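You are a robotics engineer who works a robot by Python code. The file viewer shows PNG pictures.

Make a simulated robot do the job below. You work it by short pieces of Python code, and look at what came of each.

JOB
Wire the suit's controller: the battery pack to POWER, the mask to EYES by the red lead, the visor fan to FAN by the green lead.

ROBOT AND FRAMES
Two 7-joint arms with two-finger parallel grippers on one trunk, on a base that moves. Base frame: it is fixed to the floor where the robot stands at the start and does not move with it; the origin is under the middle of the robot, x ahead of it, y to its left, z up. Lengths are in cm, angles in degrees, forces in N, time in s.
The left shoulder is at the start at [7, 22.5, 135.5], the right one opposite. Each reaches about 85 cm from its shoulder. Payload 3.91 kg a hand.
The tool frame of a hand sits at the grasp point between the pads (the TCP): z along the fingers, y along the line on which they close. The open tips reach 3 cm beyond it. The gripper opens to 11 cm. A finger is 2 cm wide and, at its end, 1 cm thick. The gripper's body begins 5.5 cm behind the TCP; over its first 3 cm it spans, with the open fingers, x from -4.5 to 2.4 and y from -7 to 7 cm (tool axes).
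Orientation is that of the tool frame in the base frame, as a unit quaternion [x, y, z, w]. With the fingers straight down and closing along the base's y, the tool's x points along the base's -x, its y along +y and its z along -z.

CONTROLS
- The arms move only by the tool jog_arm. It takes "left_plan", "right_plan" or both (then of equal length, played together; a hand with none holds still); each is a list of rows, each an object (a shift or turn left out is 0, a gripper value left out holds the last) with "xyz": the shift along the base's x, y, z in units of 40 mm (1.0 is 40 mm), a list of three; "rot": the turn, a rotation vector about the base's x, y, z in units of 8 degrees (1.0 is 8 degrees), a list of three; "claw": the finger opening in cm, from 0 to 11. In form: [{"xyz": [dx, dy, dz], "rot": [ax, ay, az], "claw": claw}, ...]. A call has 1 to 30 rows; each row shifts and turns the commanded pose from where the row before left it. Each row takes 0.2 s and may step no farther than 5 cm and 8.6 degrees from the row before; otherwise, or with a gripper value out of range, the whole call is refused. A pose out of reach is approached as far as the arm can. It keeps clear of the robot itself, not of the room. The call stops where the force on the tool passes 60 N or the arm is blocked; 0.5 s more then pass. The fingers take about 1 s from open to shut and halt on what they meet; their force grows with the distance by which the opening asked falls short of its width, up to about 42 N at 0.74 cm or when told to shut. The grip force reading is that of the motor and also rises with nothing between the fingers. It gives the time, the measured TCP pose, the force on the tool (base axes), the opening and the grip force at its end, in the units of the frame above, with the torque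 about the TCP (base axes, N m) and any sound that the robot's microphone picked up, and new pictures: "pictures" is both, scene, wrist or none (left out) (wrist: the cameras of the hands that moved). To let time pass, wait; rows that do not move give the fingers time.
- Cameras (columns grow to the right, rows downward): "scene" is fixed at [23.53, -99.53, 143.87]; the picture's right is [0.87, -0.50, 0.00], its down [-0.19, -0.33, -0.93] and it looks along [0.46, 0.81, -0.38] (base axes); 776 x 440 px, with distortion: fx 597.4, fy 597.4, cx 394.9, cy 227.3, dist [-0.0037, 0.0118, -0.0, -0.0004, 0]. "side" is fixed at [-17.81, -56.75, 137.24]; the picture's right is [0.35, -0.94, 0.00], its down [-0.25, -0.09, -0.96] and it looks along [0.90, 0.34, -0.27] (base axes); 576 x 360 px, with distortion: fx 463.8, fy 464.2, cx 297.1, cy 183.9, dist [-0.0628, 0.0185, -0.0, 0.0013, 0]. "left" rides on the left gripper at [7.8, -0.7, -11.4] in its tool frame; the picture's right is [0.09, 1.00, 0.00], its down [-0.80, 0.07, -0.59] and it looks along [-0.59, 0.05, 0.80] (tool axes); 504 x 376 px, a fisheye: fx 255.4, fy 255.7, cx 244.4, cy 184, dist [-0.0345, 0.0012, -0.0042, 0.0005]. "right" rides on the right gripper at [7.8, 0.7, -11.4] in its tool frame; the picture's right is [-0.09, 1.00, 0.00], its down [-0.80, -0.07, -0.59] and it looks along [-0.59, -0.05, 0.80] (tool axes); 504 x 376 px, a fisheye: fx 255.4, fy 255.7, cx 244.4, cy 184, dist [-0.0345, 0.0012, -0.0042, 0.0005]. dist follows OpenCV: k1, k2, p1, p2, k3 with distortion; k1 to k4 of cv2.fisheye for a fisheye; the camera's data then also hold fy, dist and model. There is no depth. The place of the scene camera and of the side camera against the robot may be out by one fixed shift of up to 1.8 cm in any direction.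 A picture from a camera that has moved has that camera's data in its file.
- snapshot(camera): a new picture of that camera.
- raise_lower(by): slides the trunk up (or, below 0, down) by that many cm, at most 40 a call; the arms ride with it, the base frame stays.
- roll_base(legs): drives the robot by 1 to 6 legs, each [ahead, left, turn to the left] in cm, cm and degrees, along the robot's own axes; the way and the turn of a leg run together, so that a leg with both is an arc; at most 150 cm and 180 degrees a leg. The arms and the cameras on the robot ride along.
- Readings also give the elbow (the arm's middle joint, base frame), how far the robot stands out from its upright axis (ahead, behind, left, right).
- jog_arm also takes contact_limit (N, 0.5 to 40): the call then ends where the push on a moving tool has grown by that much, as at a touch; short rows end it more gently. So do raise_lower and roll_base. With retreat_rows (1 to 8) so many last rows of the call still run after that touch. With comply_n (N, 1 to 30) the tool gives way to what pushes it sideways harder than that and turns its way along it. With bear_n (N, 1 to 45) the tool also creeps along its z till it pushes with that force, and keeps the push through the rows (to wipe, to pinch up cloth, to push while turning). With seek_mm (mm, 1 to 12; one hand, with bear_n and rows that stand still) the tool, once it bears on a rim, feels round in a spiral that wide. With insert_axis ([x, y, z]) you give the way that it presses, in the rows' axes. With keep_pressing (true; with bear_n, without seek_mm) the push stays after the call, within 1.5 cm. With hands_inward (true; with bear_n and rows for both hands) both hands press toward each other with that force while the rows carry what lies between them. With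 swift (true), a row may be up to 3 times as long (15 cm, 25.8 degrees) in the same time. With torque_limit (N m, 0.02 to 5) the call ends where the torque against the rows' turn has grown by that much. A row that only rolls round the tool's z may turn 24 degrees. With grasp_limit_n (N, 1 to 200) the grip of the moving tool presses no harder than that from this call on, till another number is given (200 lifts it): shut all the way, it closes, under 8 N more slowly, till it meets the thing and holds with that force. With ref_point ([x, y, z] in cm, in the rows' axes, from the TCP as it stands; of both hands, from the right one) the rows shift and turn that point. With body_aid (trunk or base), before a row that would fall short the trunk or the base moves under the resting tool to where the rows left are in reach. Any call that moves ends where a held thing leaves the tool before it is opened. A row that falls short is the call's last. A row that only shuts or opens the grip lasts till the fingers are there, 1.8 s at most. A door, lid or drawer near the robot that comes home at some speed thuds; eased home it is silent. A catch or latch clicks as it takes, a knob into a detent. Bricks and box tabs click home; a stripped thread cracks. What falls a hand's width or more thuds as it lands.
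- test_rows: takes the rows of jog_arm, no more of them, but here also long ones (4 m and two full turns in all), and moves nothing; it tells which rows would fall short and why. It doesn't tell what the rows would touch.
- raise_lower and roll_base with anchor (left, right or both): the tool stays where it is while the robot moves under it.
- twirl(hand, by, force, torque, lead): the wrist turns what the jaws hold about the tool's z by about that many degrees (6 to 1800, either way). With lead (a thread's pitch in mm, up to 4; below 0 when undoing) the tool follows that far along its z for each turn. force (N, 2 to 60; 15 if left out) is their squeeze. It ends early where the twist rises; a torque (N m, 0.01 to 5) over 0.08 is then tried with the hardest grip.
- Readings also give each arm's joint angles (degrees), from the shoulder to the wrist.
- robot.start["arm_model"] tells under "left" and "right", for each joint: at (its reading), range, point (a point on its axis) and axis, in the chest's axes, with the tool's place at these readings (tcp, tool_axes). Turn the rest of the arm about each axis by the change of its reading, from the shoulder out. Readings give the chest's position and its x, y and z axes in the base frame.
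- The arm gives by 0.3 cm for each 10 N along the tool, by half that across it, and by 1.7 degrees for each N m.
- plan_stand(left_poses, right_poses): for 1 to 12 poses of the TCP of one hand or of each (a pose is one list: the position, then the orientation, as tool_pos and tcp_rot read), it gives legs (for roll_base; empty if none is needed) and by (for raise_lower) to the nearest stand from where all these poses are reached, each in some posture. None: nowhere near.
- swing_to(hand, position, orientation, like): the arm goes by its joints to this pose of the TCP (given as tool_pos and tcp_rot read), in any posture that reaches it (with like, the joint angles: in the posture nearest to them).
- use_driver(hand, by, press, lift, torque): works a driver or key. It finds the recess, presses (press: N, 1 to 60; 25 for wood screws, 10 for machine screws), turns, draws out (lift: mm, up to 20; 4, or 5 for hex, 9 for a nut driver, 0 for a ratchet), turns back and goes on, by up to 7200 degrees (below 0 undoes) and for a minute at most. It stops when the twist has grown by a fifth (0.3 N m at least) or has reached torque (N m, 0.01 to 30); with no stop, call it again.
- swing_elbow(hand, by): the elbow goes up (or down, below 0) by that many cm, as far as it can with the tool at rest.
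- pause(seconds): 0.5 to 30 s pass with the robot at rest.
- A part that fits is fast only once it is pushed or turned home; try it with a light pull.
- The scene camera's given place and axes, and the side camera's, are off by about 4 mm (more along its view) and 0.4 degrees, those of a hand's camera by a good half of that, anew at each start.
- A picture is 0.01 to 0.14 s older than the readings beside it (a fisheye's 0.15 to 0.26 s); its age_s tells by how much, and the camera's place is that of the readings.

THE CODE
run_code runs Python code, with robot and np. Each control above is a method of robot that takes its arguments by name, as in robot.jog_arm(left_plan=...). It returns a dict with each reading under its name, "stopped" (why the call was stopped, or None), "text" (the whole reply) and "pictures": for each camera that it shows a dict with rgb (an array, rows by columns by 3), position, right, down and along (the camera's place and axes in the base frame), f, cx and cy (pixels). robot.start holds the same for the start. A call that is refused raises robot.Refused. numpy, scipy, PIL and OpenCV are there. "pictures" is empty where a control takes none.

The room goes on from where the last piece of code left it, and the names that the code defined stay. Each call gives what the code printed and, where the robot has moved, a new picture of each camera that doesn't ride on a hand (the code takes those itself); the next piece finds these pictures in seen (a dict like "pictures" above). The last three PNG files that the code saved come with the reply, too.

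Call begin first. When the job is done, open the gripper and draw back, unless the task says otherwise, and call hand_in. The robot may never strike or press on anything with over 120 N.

Request:
begin()

```text
The code runs in /workdir/runs/start0.
time: 0.0
left_tool_pos: [51.23, -1.03, 125.91]
left_tcp_rot: [0.0, 1.0, 0.0, -0.001]
left_force: [0.6, -0.2, 0.8]
left_wrist_torque: [0.02, -0.03, -0.01]
left_grip_width: 11.0
left_finger_force: 0.0
left_joint angles: [124.9, 2.8, -110.1, 73.6, -83.7, 38.2, 156.7]
left_elbow: [32.0, 21.87, 152.1]
right_tool_pos: [30.13, -32.65, 125.54]
right_tcp_rot: [0.001, 1.0, 0.0, 0.0]
right_force: [0.1, 0.0, -0.4]
right_wrist_torque: [0.01, 0.01, 0.02]
right_grip_width: 11.0
right_finger_force: 0.0
right_joint angles: [16.9, 122.8, 9.3, 137.5, -82.3, 41.0, 138.1]
right_elbow: [4.15, -47.53, 151.84]
trunk travel left (down, up): [-85.0, 9.0]
robot x, y, heading: [0.19, 0.14, 0.1]
stands out: [56.3, 26.5, 29.1, 55.9]
chest position: [0.46, -0.17, 135.46]
chest axes: [[1.0, 0.0, -0.0033], [0.0, 1.0, 0.0017], [0.0033, -0.0017, 1.0]]
at 0 s; pictures: scene, side
```

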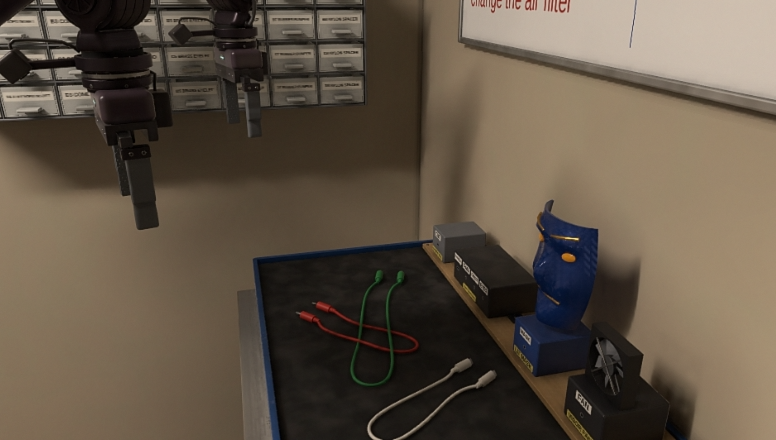

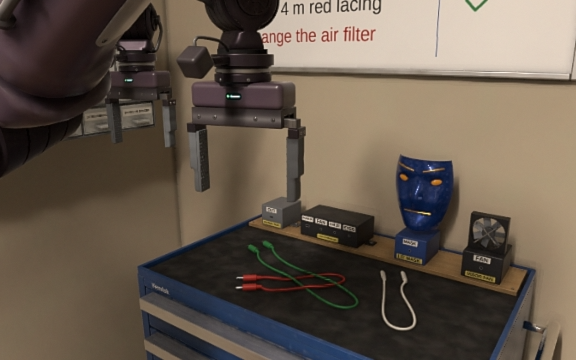

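```python
from PIL import Image
import cv2
print(robot.start.keys())
print(robot.start['arm_model'])
pics={}
for c in ['scene','side','left','right']:
    r=robot.snapshot(camera=c)
    p=r['pictures'][c]
    pics[c]=p
    print(c,{k:v for k,v in p.items() if k!='rgb'})
Image.fromarray(pics['left']['rgb']).resize((1008,752),Image.LANCZOS).save('l.png')
Image.fromarray(pics['right']['rgb']).resize((1008,752),Image.LANCZOS).save('r.png')
Image.fromarray(pics['side']['rgb'][140:360,130:576]).resize((446*3,220*3),Image.LANCZOS).save('s.png')
```

```text
dict_keys(['stopped', 'text', 'time', 'left_tool_pos', 'left_tcp_rot', 'left_force', 'left_wrist_torque', 'left_grip_width', 'left_finger_force', 'left_joint angles', 'left_elbow', 'right_tool_pos', 'right_tcp_rot', 'right_force', 'right_wrist_torque', 'right_grip_width', 'right_finger_force', 'right_joint angles', 'right_elbow', 'trunk travel left (down, up)', 'robot x, y, heading', 'stands out', 'chest position', 'chest axes', 'pictures', 'arm_model'])
{'left': {'at': [124.91, 2.78, -110.13, 73.64, -83.66, 38.24, 156.72], 'range': [[-66.0, 170.0], [-23.0, 147.0], [-147.0, 147.0], [2.0, 144.0], [-84.0, 84.0], [-115.0, 115.0], [-172.0, 172.0]], 'point': [[6.55, 15.73, 0.01], [6.55, 22.73, 0.0], [13.91, 23.18, 5.17], [31.54, 22.34, 16.72], [45.97, -2.29, 15.64], [50.27, -0.48, 9.77], [50.3, -0.49, 4.27]], 'axis': [[0.0, -1.0, 0.0017], [-0.575, 0.0014, 0.8181], [-0.8172, -0.0496, -0.5742], [0.5262, 0.3424, -0.7784], [-0.7178, -0.3119, -0.6225], [-0.395, 0.9187, -0.0047], [-0.006, 0.0026, 1.0]], 'slides': [False, False, False, False, False, False, False], 'tcp': [50.38, -0.52, -9.23], 'tool_axes': [[-1.0, 0.0002, -0.006], [0.0002, 1.0, -0.0026], [0.006, -0.0026, -1.0]]}, 'right': {'at': [16.91, 122.8, 9.35, 137.48, -82.29, 41.01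, 138.13], 'range': [[-66.0, 170.0], [-23.0, 147.0], [-147.0, 147.0], [2.0, 144.0], [-84.0, 84.0], [-115.0, 115.0], [-172.0, 172.0]], 'point': [[6.55, -15.27, 0.07], [6.55, -22.27, 0.08], [5.12, -29.83, 4.75], [3.58, -47.28, 16.5], [25.43, -28.94, 15.01], [29.13, -32.24, 9.38], [29.17, -32.25, 3.88]], 'axis': [[0.0, -1.0, 0.0017], [-0.9558, -0.0005, -0.2941], [-0.1593, -0.8396, 0.5193], [-0.3991, 0.5359, 0.744], [0.5578, -0.5021, 0.6609], [0.6675, 0.7446, 0.0022], [0.0061, -0.0025, -1.0]], 'slides': [False, False, False, False, False, False, False], 'tcp': [29.25, -32.29, -9.62], 'tool_axes': [[-1.0, 0.0, -0.0061], [0.0001, 1.0, -0.0025], [0.0061, -0.0025, -1.0]]}}
scene {'position': array([ 23.53, -99.53, 143.87]), 'right': array([ 0.8687, -0.4954,  0.    ]), 'down': array([-0.1862, -0.3264, -0.9267]), 'along': array([ 0.4591,  0.805 , -0.3758]), 'f': 597.4, 'cx': 394.9, 'cy': 227.3, 'fy': 597.4, 'dist': array([-0.0037,  0.0118, -0.    , -0.0004,  0.    ]), 'model': 'radial', 'age_s': 0.021}
side {'position': array([-17.81, -56.75, 137.24]), 'right': array([ 0.353 , -0.9356,  0.    ]), 'down': array([-0.2486, -0.0938, -0.964 ]), 'along': array([ 0.902 ,  0.3403, -0.2658]), 'f': 463.8, 'cx': 297.1, 'cy': 183.9, 'fy': 464.2, 'dist': array([-0.0628,  0.0185, -0.    ,  0.0013,  0.    ]), 'model': 'radial', 'age_s': 0.05}
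left {'position': array([ 43.45,  -1.59, 137.21]), 'right': array([-0.0879,  0.9961,  0.0021]), 'down': array([0.8011, 0.0695, 0.5944]), 'along': array([ 0.5919,  0.0539, -0.8042]), 'f': 255.4, 'cx': 244.4, 'cy': 184.0, 'fy': 255.7, 'dist': array([-0.0345,  0.0012, -0.0042,  0.0005]), 'model': 'fisheye', 'age_s': 0.169}
right {'position': array([ 22.25, -31.76, 136.95]), 'right': array([8.760e-02, 9.961e-01, 7.000e-04]), 'down': array([ 0.801 , -0.071 ,  0.5944]), 'along': array([ 0.5922, -0.0515, -0.8041]), 'f': 255.4, 'cx': 244.4, 'cy': 184.0, 'fy': 255.7, 'dist': array([-0.0345,  0.0012, -0.0042,  0.0005]), 'model': 'fisheye', 'age_s': 0.181}
at 0 s; pictures: l.png, r.png, s.png
```

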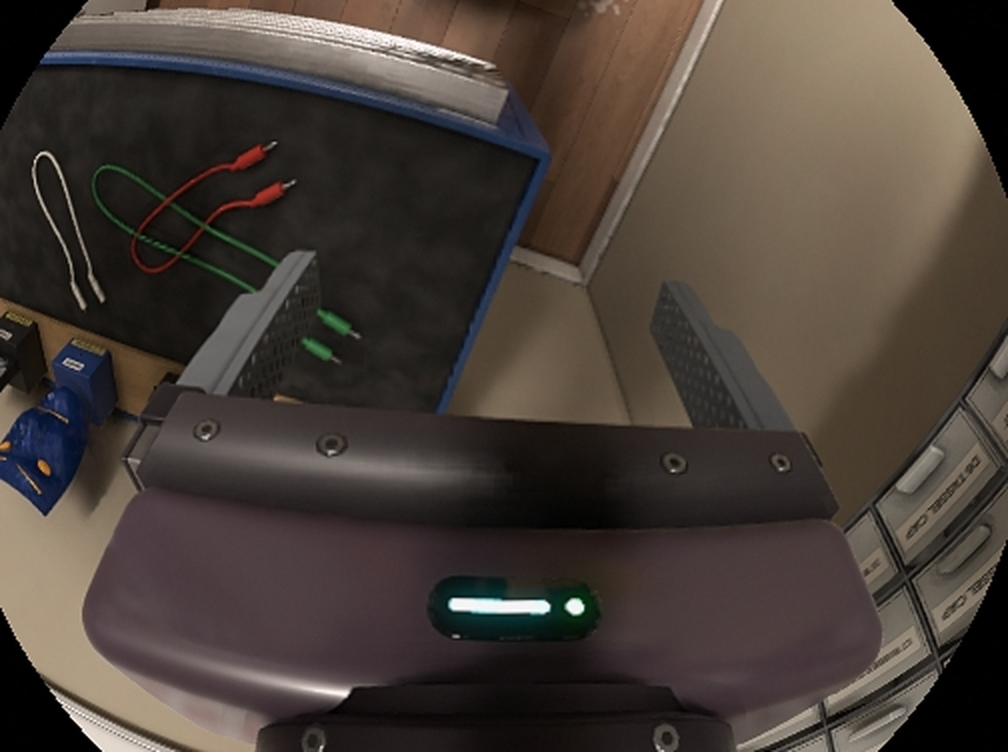

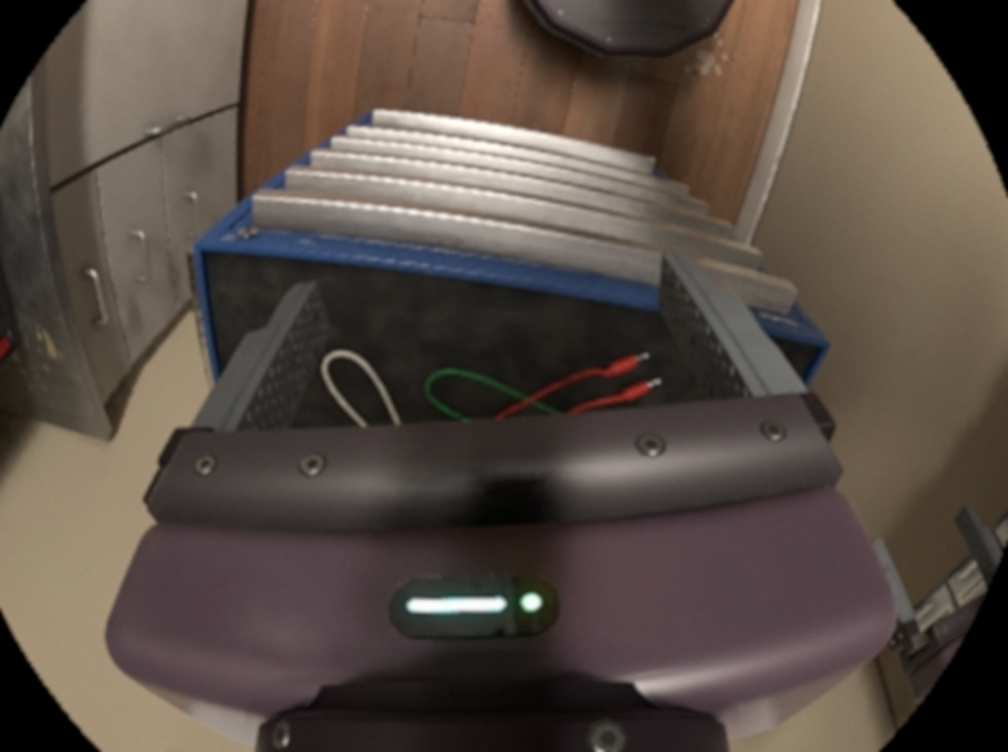

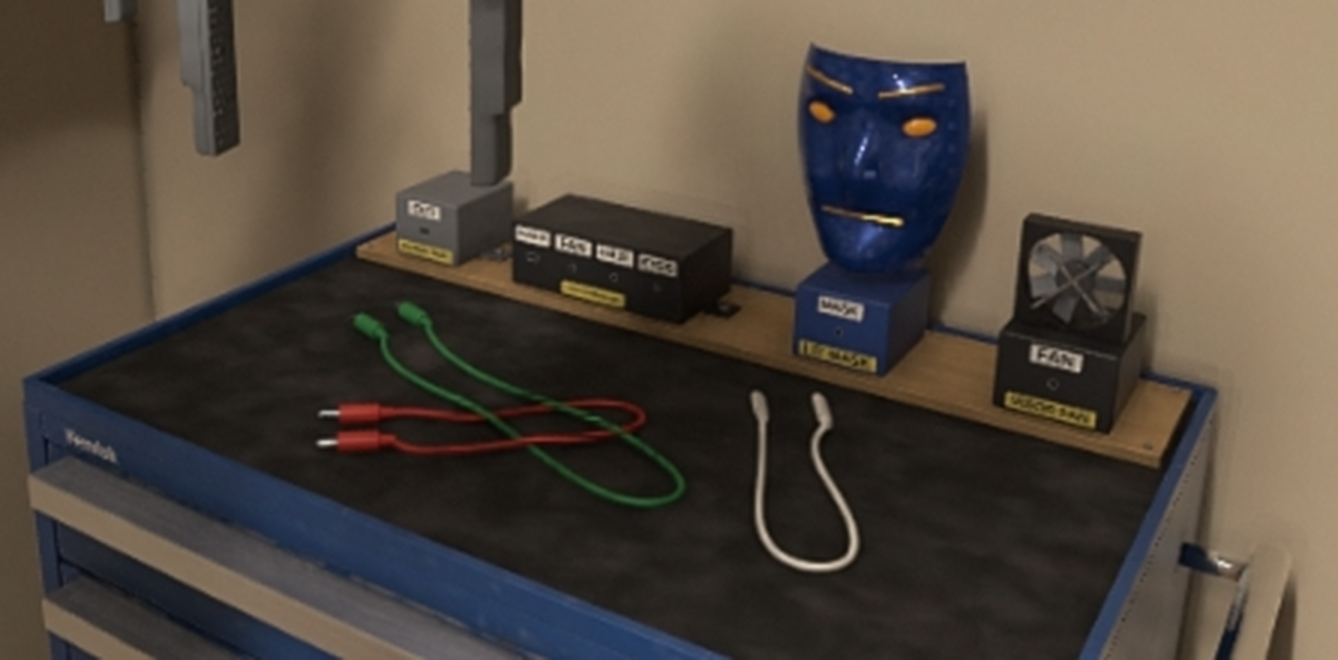

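```python
from scipy.spatial.transform import Rotation as Rot
np.set_printoptions(precision=2,suppress=True,linewidth=150)
def Kof(p): return np.array([[p['f'],0,p['cx']],[0,p.get('fy',p['f']),p['cy']],[0,0,1.]])
def Rof(p): return np.array([p['right'],p['down'],p['along']]).T
def ray(p,uv):
    pt=np.array([[uv]],float)
    if p['model']=='fisheye': n=cv2.fisheye.undistortPoints(pt,Kof(p),np.array(p['dist'],float))[0,0]
    else: n=cv2.undistortPoints(pt,Kof(p),np.array(p['dist'],float))[0,0]
    d=Rof(p)@np.array([n[0],n[1],1.]); return np.array(p['position'],float),d/np.linalg.norm(d)
def proj(p,X):
    X=np.atleast_2d(np.array(X,float))
    c=(X-p['position'])@Rof(p)
    if p['model']=='fisheye':
        r=np.hypot(c[:,0],c[:,1]); th=np.arctan2(r,c[:,2]); k=p['dist']
        td=th*(1+k[0]*th**2+k[1]*th**4+k[2]*th**6+k[3]*th**8)
        s=td/np.maximum(r,1e-9)
        return np.c_[p['f']*c[:,0]*s+p['cx'],p['fy']*c[:,1]*s+p['cy']]
    return cv2.projectPoints(c,np.zeros(3),np.zeros(3),Kof(p),np.array(p['dist'],float))[0][:,0]
def tri(obs):
    A=np.zeros((3,3));b=np.zeros(3);rs=[]
    for p,uv in obs:
        o,d=ray(p,uv);M=np.eye(3)-np.outer(d,d);A+=M;b+=M@o;rs.append((o,M))
    X=np.linalg.solve(A,b)
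    return X,np.array([np.linalg.norm(M@(X-o)) for o,M in rs])
def onplane(p,uv,val,ax=2):
    o,d=ray(p,uv);return o+d*(val-o[ax])/d[ax]
def crop(p,x0,y0,x1,y1,s,name,grid=True,gain=1.0,gamma=1.0):
    im=p['rgb'][y0:y1,x0:x1].astype(np.float32)/255
    im=(np.clip(im*gain,0,1)**gamma*255).astype(np.uint8)
    im=cv2.resize(im,None,fx=s,fy=s,interpolation=cv2.INTER_CUBIC)
    if grid:
        st=10 if s>=6 else 20
        for u in range((x0//st+1)*st,x1,st):
            X=int((u-x0+.5)*s);cv2.line(im,(X,0),(X,8),(255,255,0),1);cv2.putText(im,str(u),(X-12,20),0,.38,(255,255,0),1)
        for v in range((y0//st+1)*st,y1,st):
            Y=int((v-y0+.5)*s);cv2.line(im,(0,Y),(8,Y),(255,255,0),1);cv2.putText(im,str(v),(10,Y+4),0,.38,(255,255,0),1)
    Image.fromarray(im).save(name)
S,D,L=pics['scene'],pics['side'],pics['left']
def sd(u,v): return (130+u/3,140+v/3)
print('red1',tri([(S,(322,306)),(D,sd(360,412)),(L,(268/2,195/2))]))
print('red2',tri([(S,(306,316)),(D,sd(360,440)),(L,(250/2,157/2))]))
print('g1',tri([(S,(379,276)),(D,sd(368,324)),(L,(335/2,322/2))]))
print('g2',tri([(S,(401,277)),(D,sd(412,314)),(L,(318/2,349/2))]))
print('w1',tri([(S,(463,365)),(D,sd(759,405)),(L,(97/2,291/2))]))
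print('w2',tri([(S,(486,378)),(D,sd(822,407)),(L,(78/2,297/2))]))
print('corner',tri([(S,(255,258)),(D,sd(27,381)),(L,(548/2,157/2))]))
print('fan port',tri([(S,(581,414)),(D,sd(1053,383))]))
print('mask lbl',tri([(S,(525,336)),(D,sd(841,309))]))
print('dc lbl',tri([(S,(437,236)),(D,sd(424,210))]))
print('eyes lbl',tri([(S,(483,288)),(D,sd(658,265))]))
crop(S,410,190,700,440,4,'a.png',gamma=.7)
crop(D,250,185,390,260,9,'b.png',gamma=.6)
```

```text
red1 (array([ 55.92, -19.53,  95.76]), array([0.53, 0.4 , 0.79]))
red2 (array([ 52.42, -21.19,  95.72]), array([0.47, 0.34, 0.65]))
g1 (array([ 69.16, -13.88,  95.6 ]), array([0.53, 0.59, 0.65]))
g2 (array([ 72.53, -15.99,  95.48]), array([0.53, 0.6 , 0.72]))
w1 (array([ 66.13, -43.87,  95.81]), array([0.55, 0.65, 0.78]))
w2 (array([ 67.01, -47.82,  95.86]), array([0.56, 0.61, 0.69]))
corner (array([52.01,  4.32, 95.4 ]), array([0.26, 0.21, 0.33]))
fan port (array([ 70.11, -61.44,  98.06]), array([0.3, 0.3]))
mask lbl (array([ 73.74, -47.39,  99.72]), array([0.3, 0.3]))
dc lbl (array([ 82.66, -12.07,  99.82]), array([0.4, 0.4]))
eyes lbl (array([ 77.23, -33.48,  99.83]), array([0.34, 0.34]))
at 0 s; pictures: a.png, b.png
```

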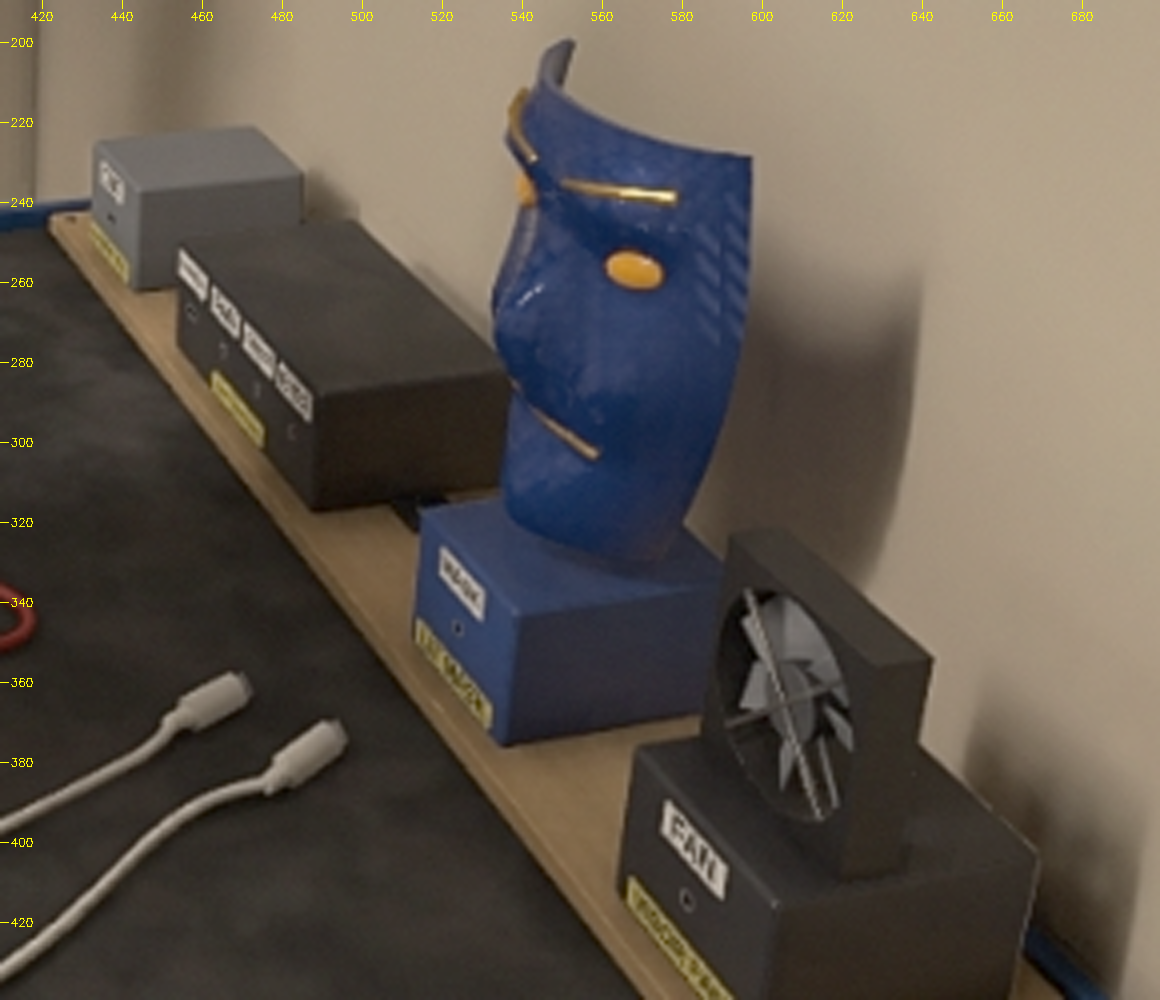

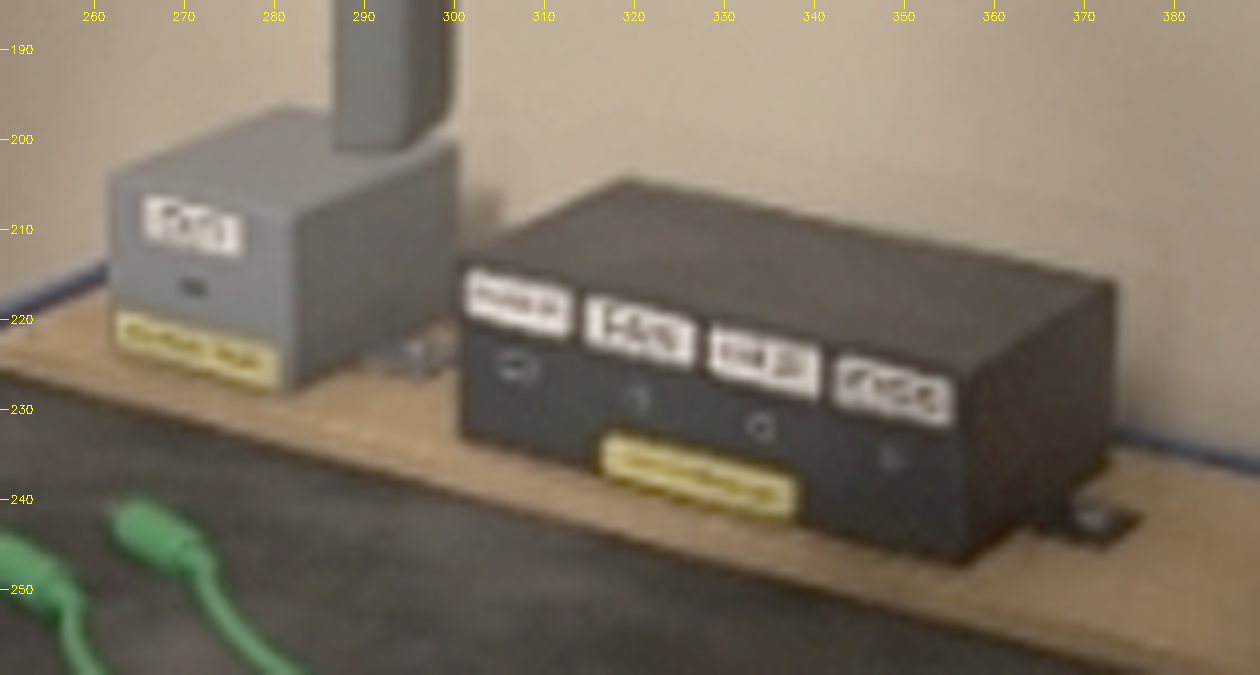

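```python
Rr=pics['right']
a=np.radians(-14.3)
U=np.array([np.cos(a),np.sin(a),0]);V=np.array([-np.sin(a),np.cos(a),0]);Z=np.array([0,0,1.])
def uvz(X): X=np.array(X); return np.array([X@U,X@V,X[...,2]]).T
for n,uv,z in [('cab floor',(245,30),0),('cab floor',(240,190),0),('wall floor',(820,10),0),('wall floor',(745,230),0),('base',(620,55),15),('base',(530,10),15),('cart FR',(200,248),95.5),('cart FL',(828,345),95.5),('handleR',(253,195),92),('handleL',(795,285),92),('cab far',(190,305),0),('cabtop',(110,437),90),('cabtop',(50,190),90)]:
    X=onplane(Rr,(uv[0]/2,uv[1]/2),z);print(n,X,uvz(X))
for n,uv,z in [('wall floor',(715,0),0),('wall floor',(580,265),0),('wall floor',(520,250),0)]:
    X=onplane(L,(uv[0]/2,uv[1]/2),z);print(n,X,uvz(X))
crop(L,0,50,200,200,6,'a.png',gamma=.7)
crop(S,280,255,510,440,5,'b.png',gamma=.7)
crop(Rr,0,0,200,300,3,'c.png',gamma=.8)
```

```text
cab floor [  3.49 -96.58   0.  ] [ 27.24 -92.72   0.  ]
cab floor [  51.08 -108.48    0.  ] [ 76.29 -92.5    0.  ]
wall floor [ 2.43 67.06  0.  ] [-14.21  65.58   0.  ]
wall floor [77.18 43.23  0.  ] [64.11 60.95  0.  ]
base [25.08 -1.42 15.  ] [24.65  4.82 15.  ]
base [ 13.6  -21.63  15.  ] [ 18.52 -17.6   15.  ]
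cart FR [ 35.75 -61.3   95.5 ] [ 49.78 -50.57  95.5 ]
cart FL [52.94  5.44 95.5 ] [49.96 18.35 95.5 ]
handleR [ 32.53 -55.64  92.  ] [ 45.26 -45.88  92.  ]
handleL [46.83  0.73 92.  ] [45.2  12.27 92.  ]
cab far [  86.71 -142.03    0.  ] [ 119.1  -116.21    0.  ]
cabtop [ 65.59 -99.59  90.  ] [ 88.15 -80.31  90.  ]
cabtop [ 24.24 -87.34  90.  ] [ 45.06 -78.65  90.  ]
wall floor [17.15 57.25  0.  ] [ 2.48 59.71  0.  ]
wall floor [104.14  31.31   0.  ] [93.18 56.07  0.  ]
wall floor [101.23  12.89   0.  ] [94.91 37.5   0.  ]
at 0 s; pictures: a.png, b.png, c.png
```

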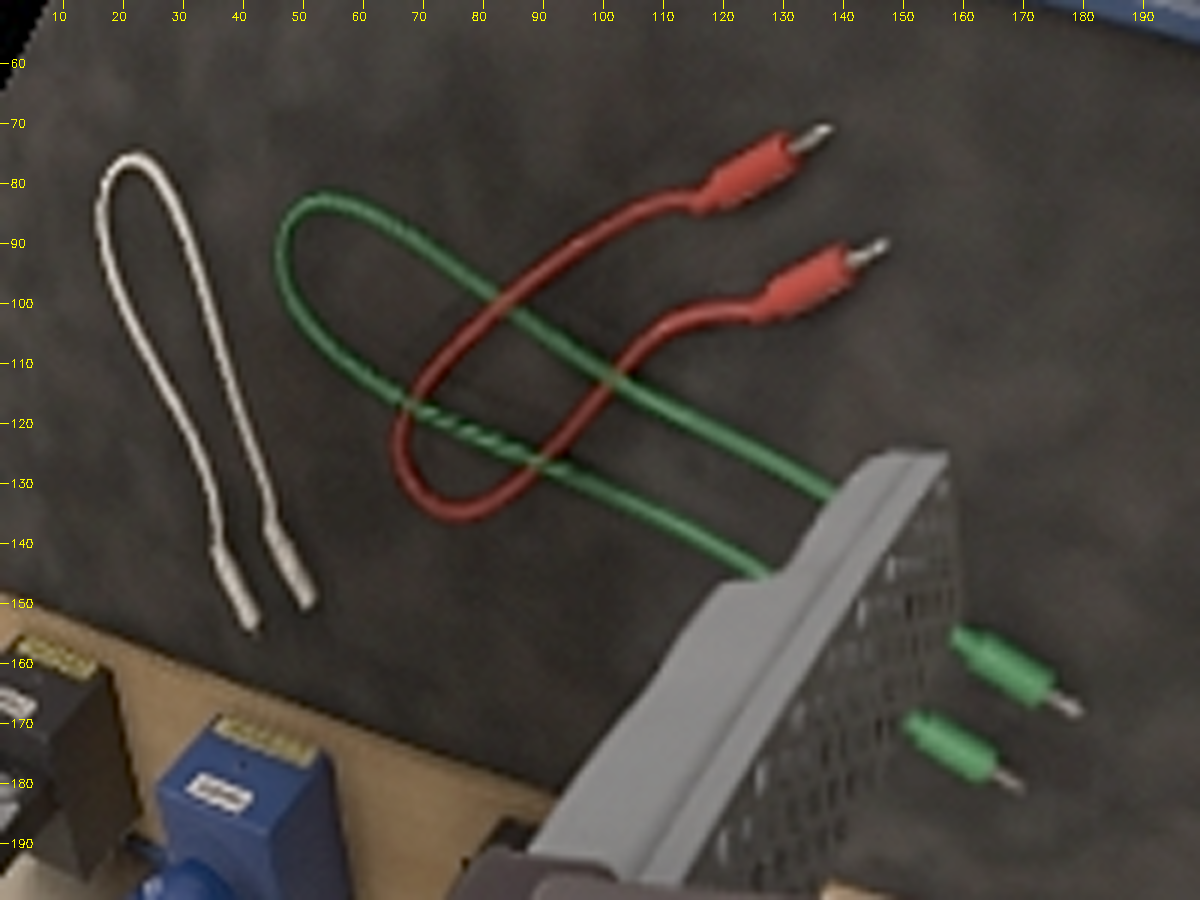

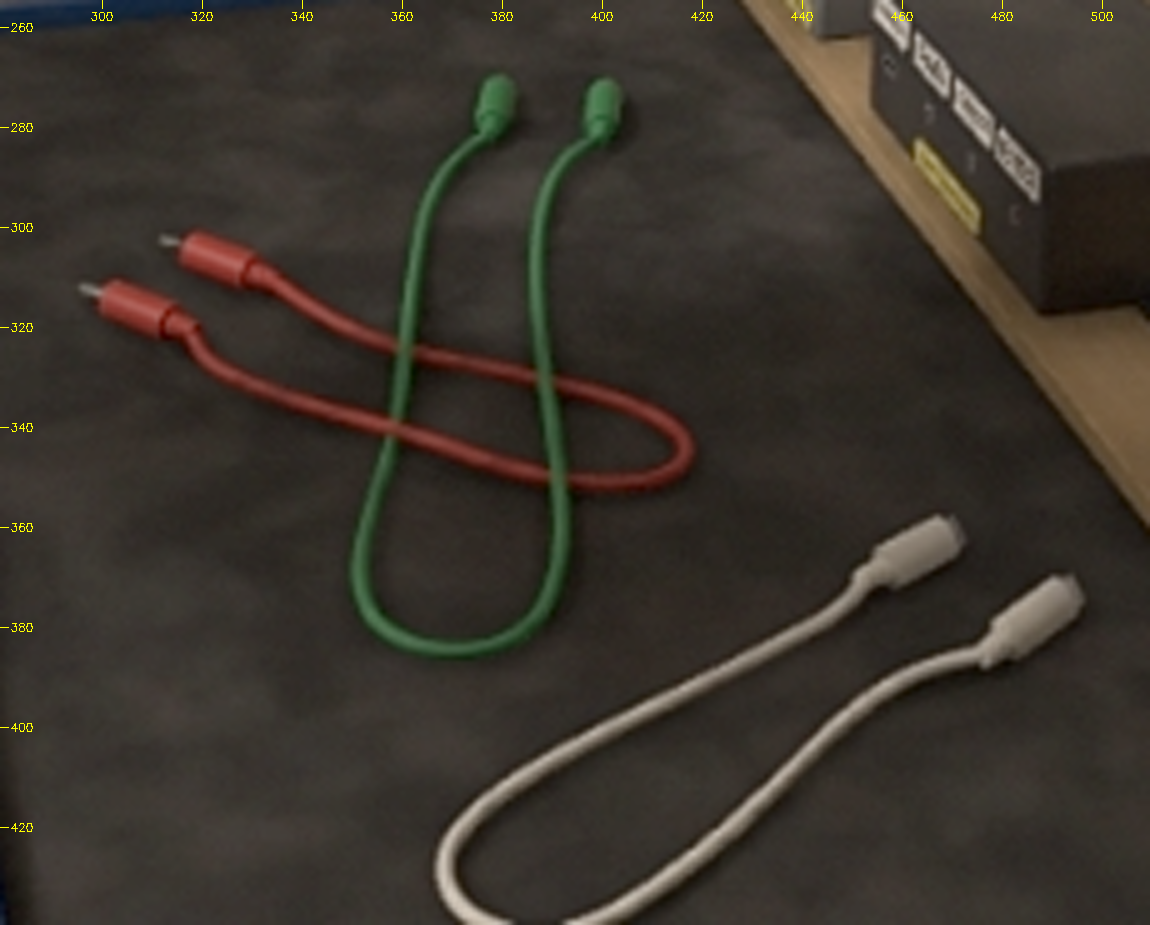

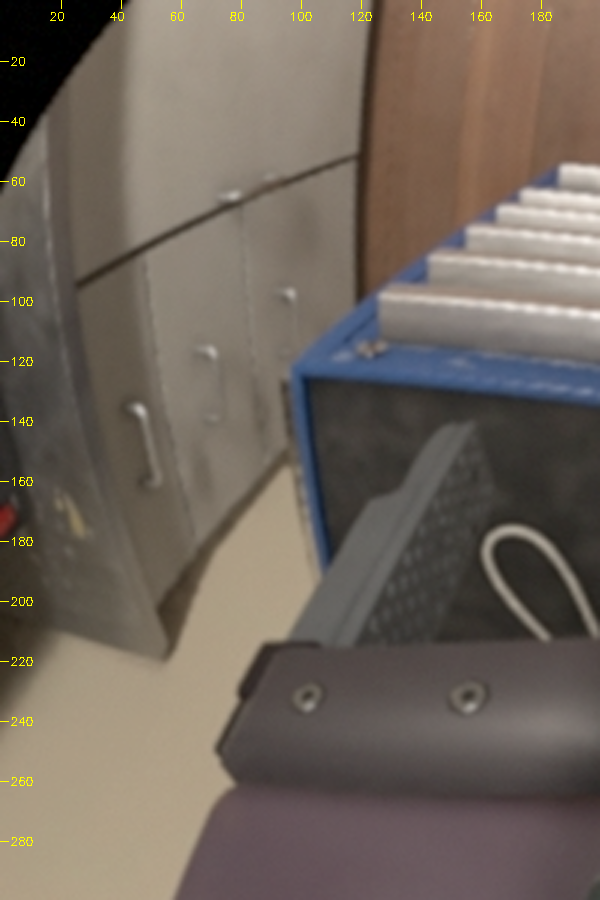

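```python
last={}
def show(r,keys=('left_tool_pos','left_tcp_rot','left_force','left_wrist_torque','left_grip_width','left_finger_force','left_joint angles','left_elbow')):
    global last
    last=r
    print('t',r.get('time'),'stopped:',r['stopped'],{k.replace('left_','L').replace('right_','R'):r[k] for k in keys if k in r})
r=robot.roll_base(legs=[[0,0,-14.4],[6,-26,0]])
print(r['text'])
```

```text
time: 3.5
left_tool_pos: [48.65, -40.56, 125.77]
left_tcp_rot: [0.126, 0.992, 0.002, 0.0]
left_force: [-0.3, -1.2, -0.4]
left_wrist_torque: [0.0, 0.0, 0.0]
left_grip_width: 11.0
left_finger_force: 0.1
left_joint angles: [124.9, 2.6, -110.2, 73.4, -83.7, 38.3, 156.6]
left_elbow: [36.03, -13.52, 152.22]
right_tool_pos: [20.4, -66.03, 125.51]
right_tcp_rot: [0.126, 0.992, 0.002, 0.0]
right_force: [-0.9, -1.0, 0.3]
right_wrist_torque: [-0.01, -0.02, 0.01]
right_grip_width: 11.0
right_finger_force: 0.1
right_joint angles: [16.9, 122.8, 9.3, 137.3, -82.3, 41.0, 138.0]
right_elbow: [-8.46, -73.36, 152.14]
trunk travel left (down, up): [-85.0, 9.0]
robot x, y, heading: [-1.05, -26.73, -14.7]
stands out: [56.4, 26.5, 28.8, 56.1]
chest position: [-0.25, -27.18, 135.38]
chest axes: [[0.9683, -0.2497, -0.0036], [0.2497, 0.9683, 0.0029], [0.0027, -0.0037, 1.0]]
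at 4 s; pictures: scene, side
```

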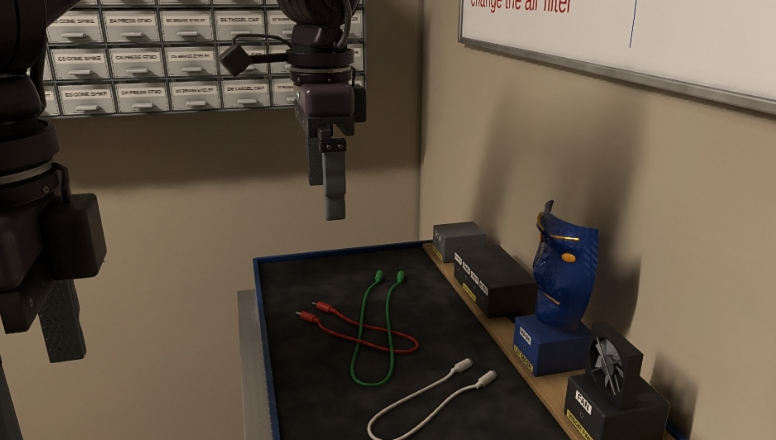

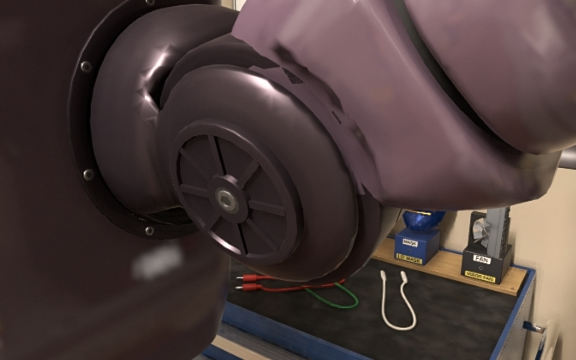

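```python
def W(u,v,z): return u*U+v*V+z*Z
def ori(yaw=0,tilt=0,roll=0):
    R0=Rot.from_quat([0,1,0,0])
    return Rot.from_euler('z',np.degrees(a)+yaw,degrees=True)*Rot.from_euler('x',roll,degrees=True)*Rot.from_euler('y',-tilt,degrees=True)*R0
def state():
    global last
    last=robot.snapshot(camera='side')
    return last
st=state();print([k for k in st])
def pose(h='left'):
    return np.array(last[h+'_tool_pos'],float),Rot.from_quat(last[h+'_tcp_rot'])
def rows_to(P,R,h='left',step=3.0,astep=7.0,P0=None,R0=None,claw=None):
    if P0 is None: P0,R0=pose(h)
    d=np.array(P)-P0; rv=(R*R0.inv()).as_rotvec(degrees=True)
    n=int(max(1,np.ceil(np.linalg.norm(d)/step),np.ceil(np.linalg.norm(rv)/astep)))
    rows=[]
    for i in range(n):
        row={'xyz':(d/n/4).tolist(),'rot':(rv/n/8).tolist()}
        if claw is not None: row['claw']=claw
        rows.append(row)
    return rows
last=r
for (u,v,z,yaw,tilt) in [(72,-25,112,0,30),(78,9,101,0,30),(78,-42,101,0,30),(74,-27,98,0,30)]:
    rows=rows_to(W(u,v,z),ori(yaw,tilt))
    t=robot.test_rows(left_plan=rows);print((u,v,z),t['text'])
```

```text
['stopped', 'text', 'taken', 'pictures']
(72, -25, 112) every row is in reach
(78, 9, 101) every row is in reach
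(78, -42, 101) left hand would fall short: row 8, 10, 11, 12 (row 8: the arm would meet the robot's body; short by 2.9 cm and 2.0 degrees; no clear posture reaches the last pose from here; it does with the base 7.1 cm ahead and -7.1 to the left; with body_aid the robot looks for a place from which the rows are in reach)
(74, -27, 98) every row is in reach
at 4 s; pictures: scene, side
```

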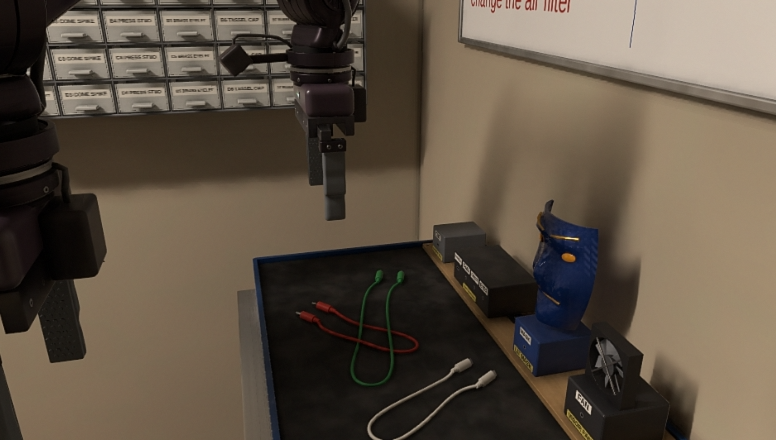

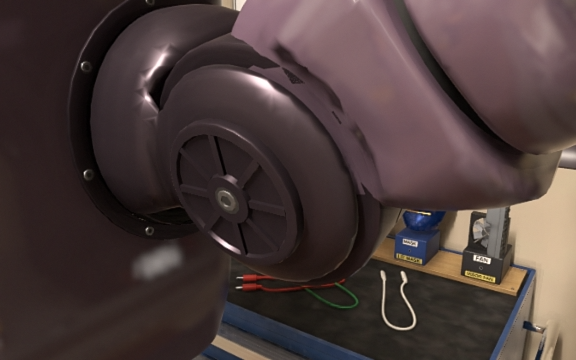

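```python
def go(P,R,h='left',step=3.0,astep=7.0,claw=None,check=True,quiet=False,**kw):
    rows=rows_to(P,R,h,step,astep,claw=claw)
    for i in range(0,len(rows),30):
        ch=rows[i:i+30]
        if check:
            t=robot.test_rows(**{h+'_plan':ch})
            if 'every row is in reach' not in t['text']:
                print('NOT MOVED:',t['text']);return None
        r=robot.jog_arm(**{h+'_plan':ch},**kw)
        globals()['last']=r
        if r['stopped']: break
    if not quiet: rep(h)
    return r
def rep(h='left'):
    r=last;P,R=pose(h)
    F=np.array(r[h+'_force']);T=np.array(r[h+'_wrist_torque'])
    e=(Rot.from_euler('z',-np.degrees(a),degrees=True)*R*Rot.from_quat([0,1,0,0]).inv()).as_euler('ZXY',degrees=True)
    print('t',r['time'],'stop:',r['stopped'],'uvz',uvz(P),'yaw,roll,tilt',np.array([e[0],e[1],-e[2]]),'F',uvz(F),'T',uvz(T),'w',r[h+'_grip_width'],'gf',r[h+'_finger_force'],'q',r[h+'_joint angles'],('SOUND '+str([r[k] for k in r if 'sound' in k or 'heard' in k])) if any('sound' in k or 'heard' in k for k in r) else '')
import time
views=[]
def snap(h='left',wait=True):
    global last
    if wait: last=robot.pause(seconds=0.5)
    p=robot.snapshot(camera=h)['pictures'][h]
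    p=dict(p);p['tcp'],p['R']=pose(h)
    views.append(p);return p
def full(p,name,s=2,gamma=.8,flip=False):
    im=((p['rgb']/255.)**gamma*255).astype(np.uint8)
    im=cv2.resize(im,None,fx=s,fy=s,interpolation=cv2.INTER_CUBIC)
    if flip: im=im[::-1,::-1]
    Image.fromarray(im).save(name)
go(W(68,-12,116),ori(0,30))
go(W(76,-8,105),ori(0,30))
p1=snap();full(p1,'a.png')
crop(p1,150,100,350,210,6,'b.png',gamma=.6)
```

```text
t 6.3 stop: None uvz [ 67.85 -11.64 116.03] yaw,roll,tilt [-0.02 -0.22 29.92] F [ 0.46  0.63 -0.6 ] T [-0.05 -0.01  0.01] w 11.0 gf 0.1 q [116.1, 31.2, -118.6, 94.6, -59.4, -5.6, 152.8] 
t 7.9 stop: None uvz [ 75.95  -8.11 105.18] yaw,roll,tilt [-0.3   0.12 30.13] F [ 0.34 -0.12  0.5 ] T [0. 0. 0.] w 11.0 gf 0.1 q [98.1, 25.7, -119.9, 69.7, -46.6, -6.4, 137.0]
at 8 s; pictures: scene, side, a.png, b.png
```

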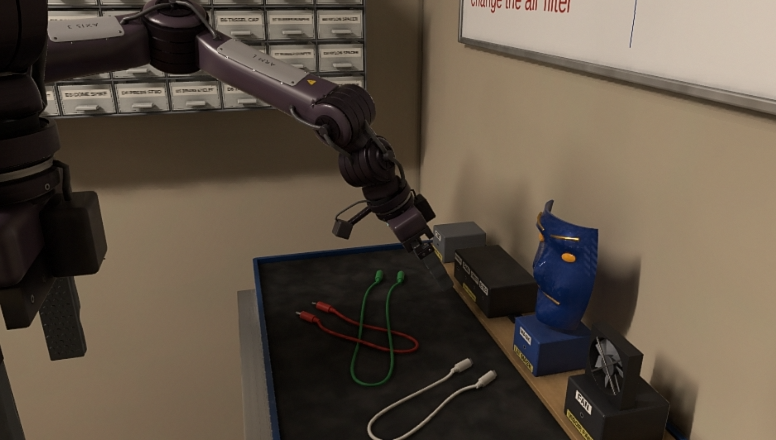

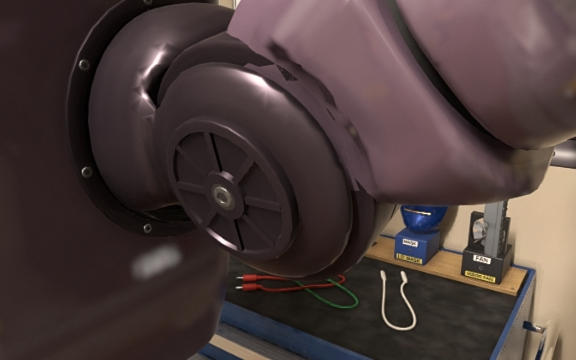

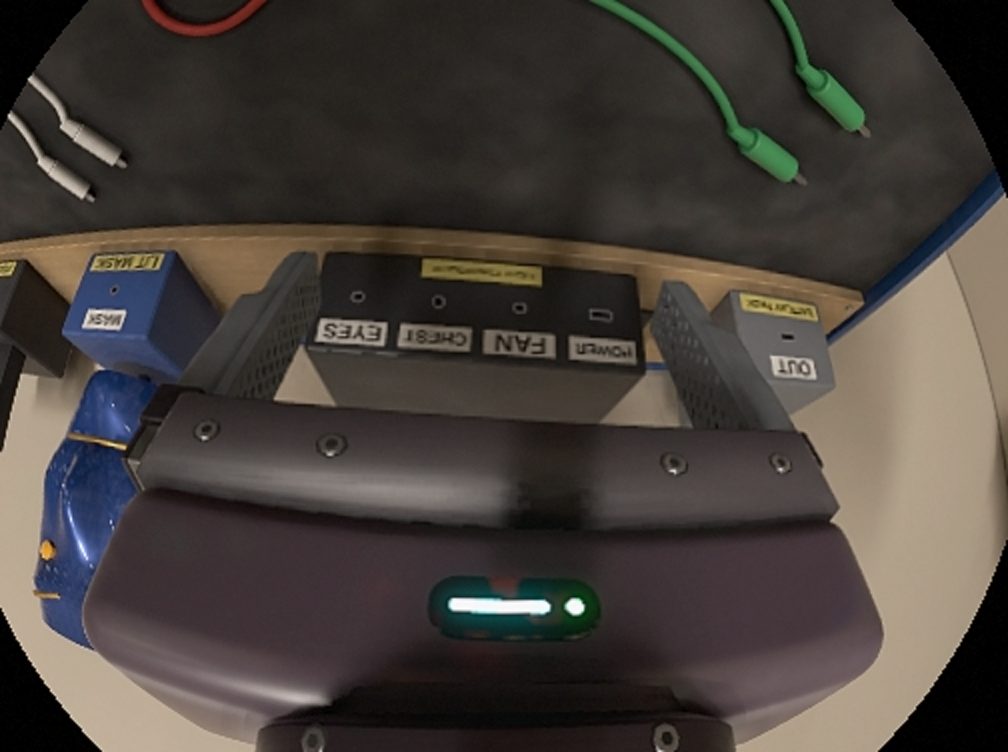

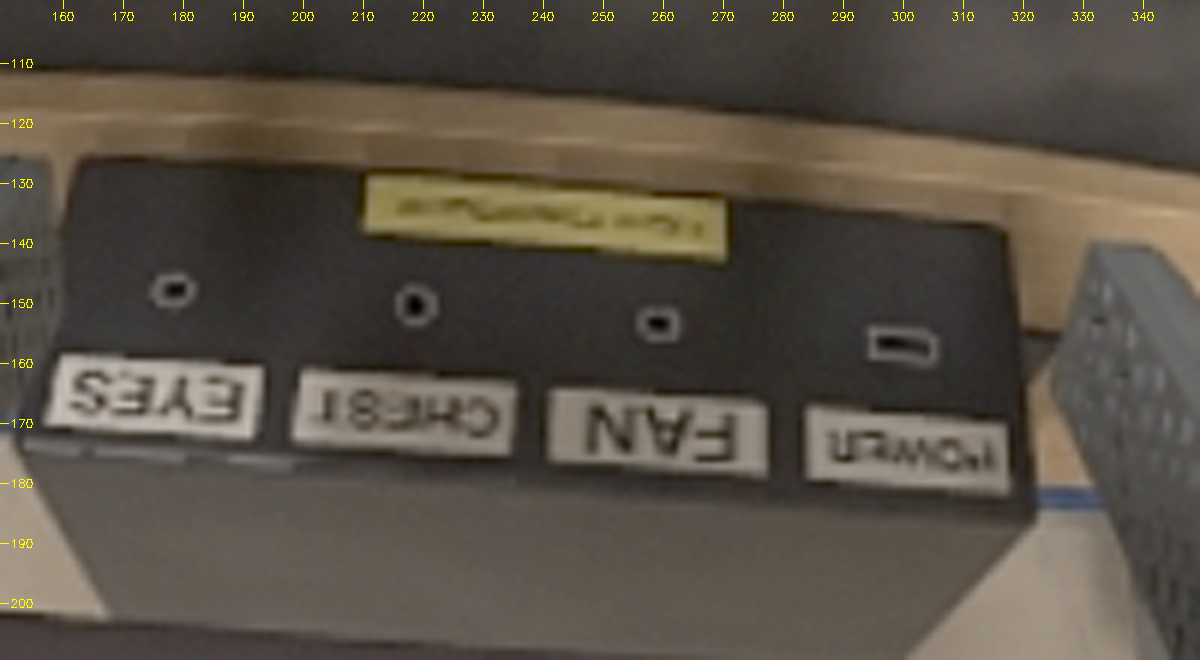

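```python
go(W(77,6,103),ori(0,30)); p2=snap()
go(W(76,-2,104),ori(0,45)); p3=snap()
go(W(76,-14,104),ori(20,25)); p4=snap()
go(W(75,-29,105),ori(0,30)); p5=snap()
full(p2,'a.png');full(p4,'b.png');full(p5,'c.png')
```

```text
t 10.5 stop: None uvz [ 76.98   6.13 102.8 ] yaw,roll,tilt [ 0.21  0.21 29.98] F [ 0.68 -0.24 -0.4 ] T [ 0.01 -0.02  0.01] w 11.0 gf 0.0 q [95.8, 37.3, -123.3, 63.1, -38.7, 1.5, 122.9] 
t 12.2 stop: None uvz [ 75.95  -2.19 104.01] yaw,roll,tilt [ 0.22 -0.38 45.06] F [-0.1  -0.02  0.9 ] T [ 0.02 -0.03  0.03] w 11.0 gf 0.1 q [94.0, 40.6, -119.8, 81.4, -28.4, -22.6, 127.0] 
t 14.8 stop: None uvz [ 76.12 -14.05 104.03] yaw,roll,tilt [19.88  0.29 24.89] F [ 0.56 -1.4   0.1 ] T [ 0.04 -0.02  0.01] w 11.0 gf 0.1 q [90.6, 8.7, -108.8, 49.0, -64.5, -9.7, 152.1] 
t 17.2 stop: None uvz [ 74.93 -29.07 104.97] yaw,roll,tilt [ 0.05 -0.34 30.08] F [-0.16 -1.38 -0.3 ] T [ 0.02 -0.01  0.  ] w 11.0 gf 0.1 q [89.4, -4.4, -107.6, 46.2, -58.1, -12.4, 142.3]
at 18 s; pictures: scene, side, a.png, b.png, c.png
```

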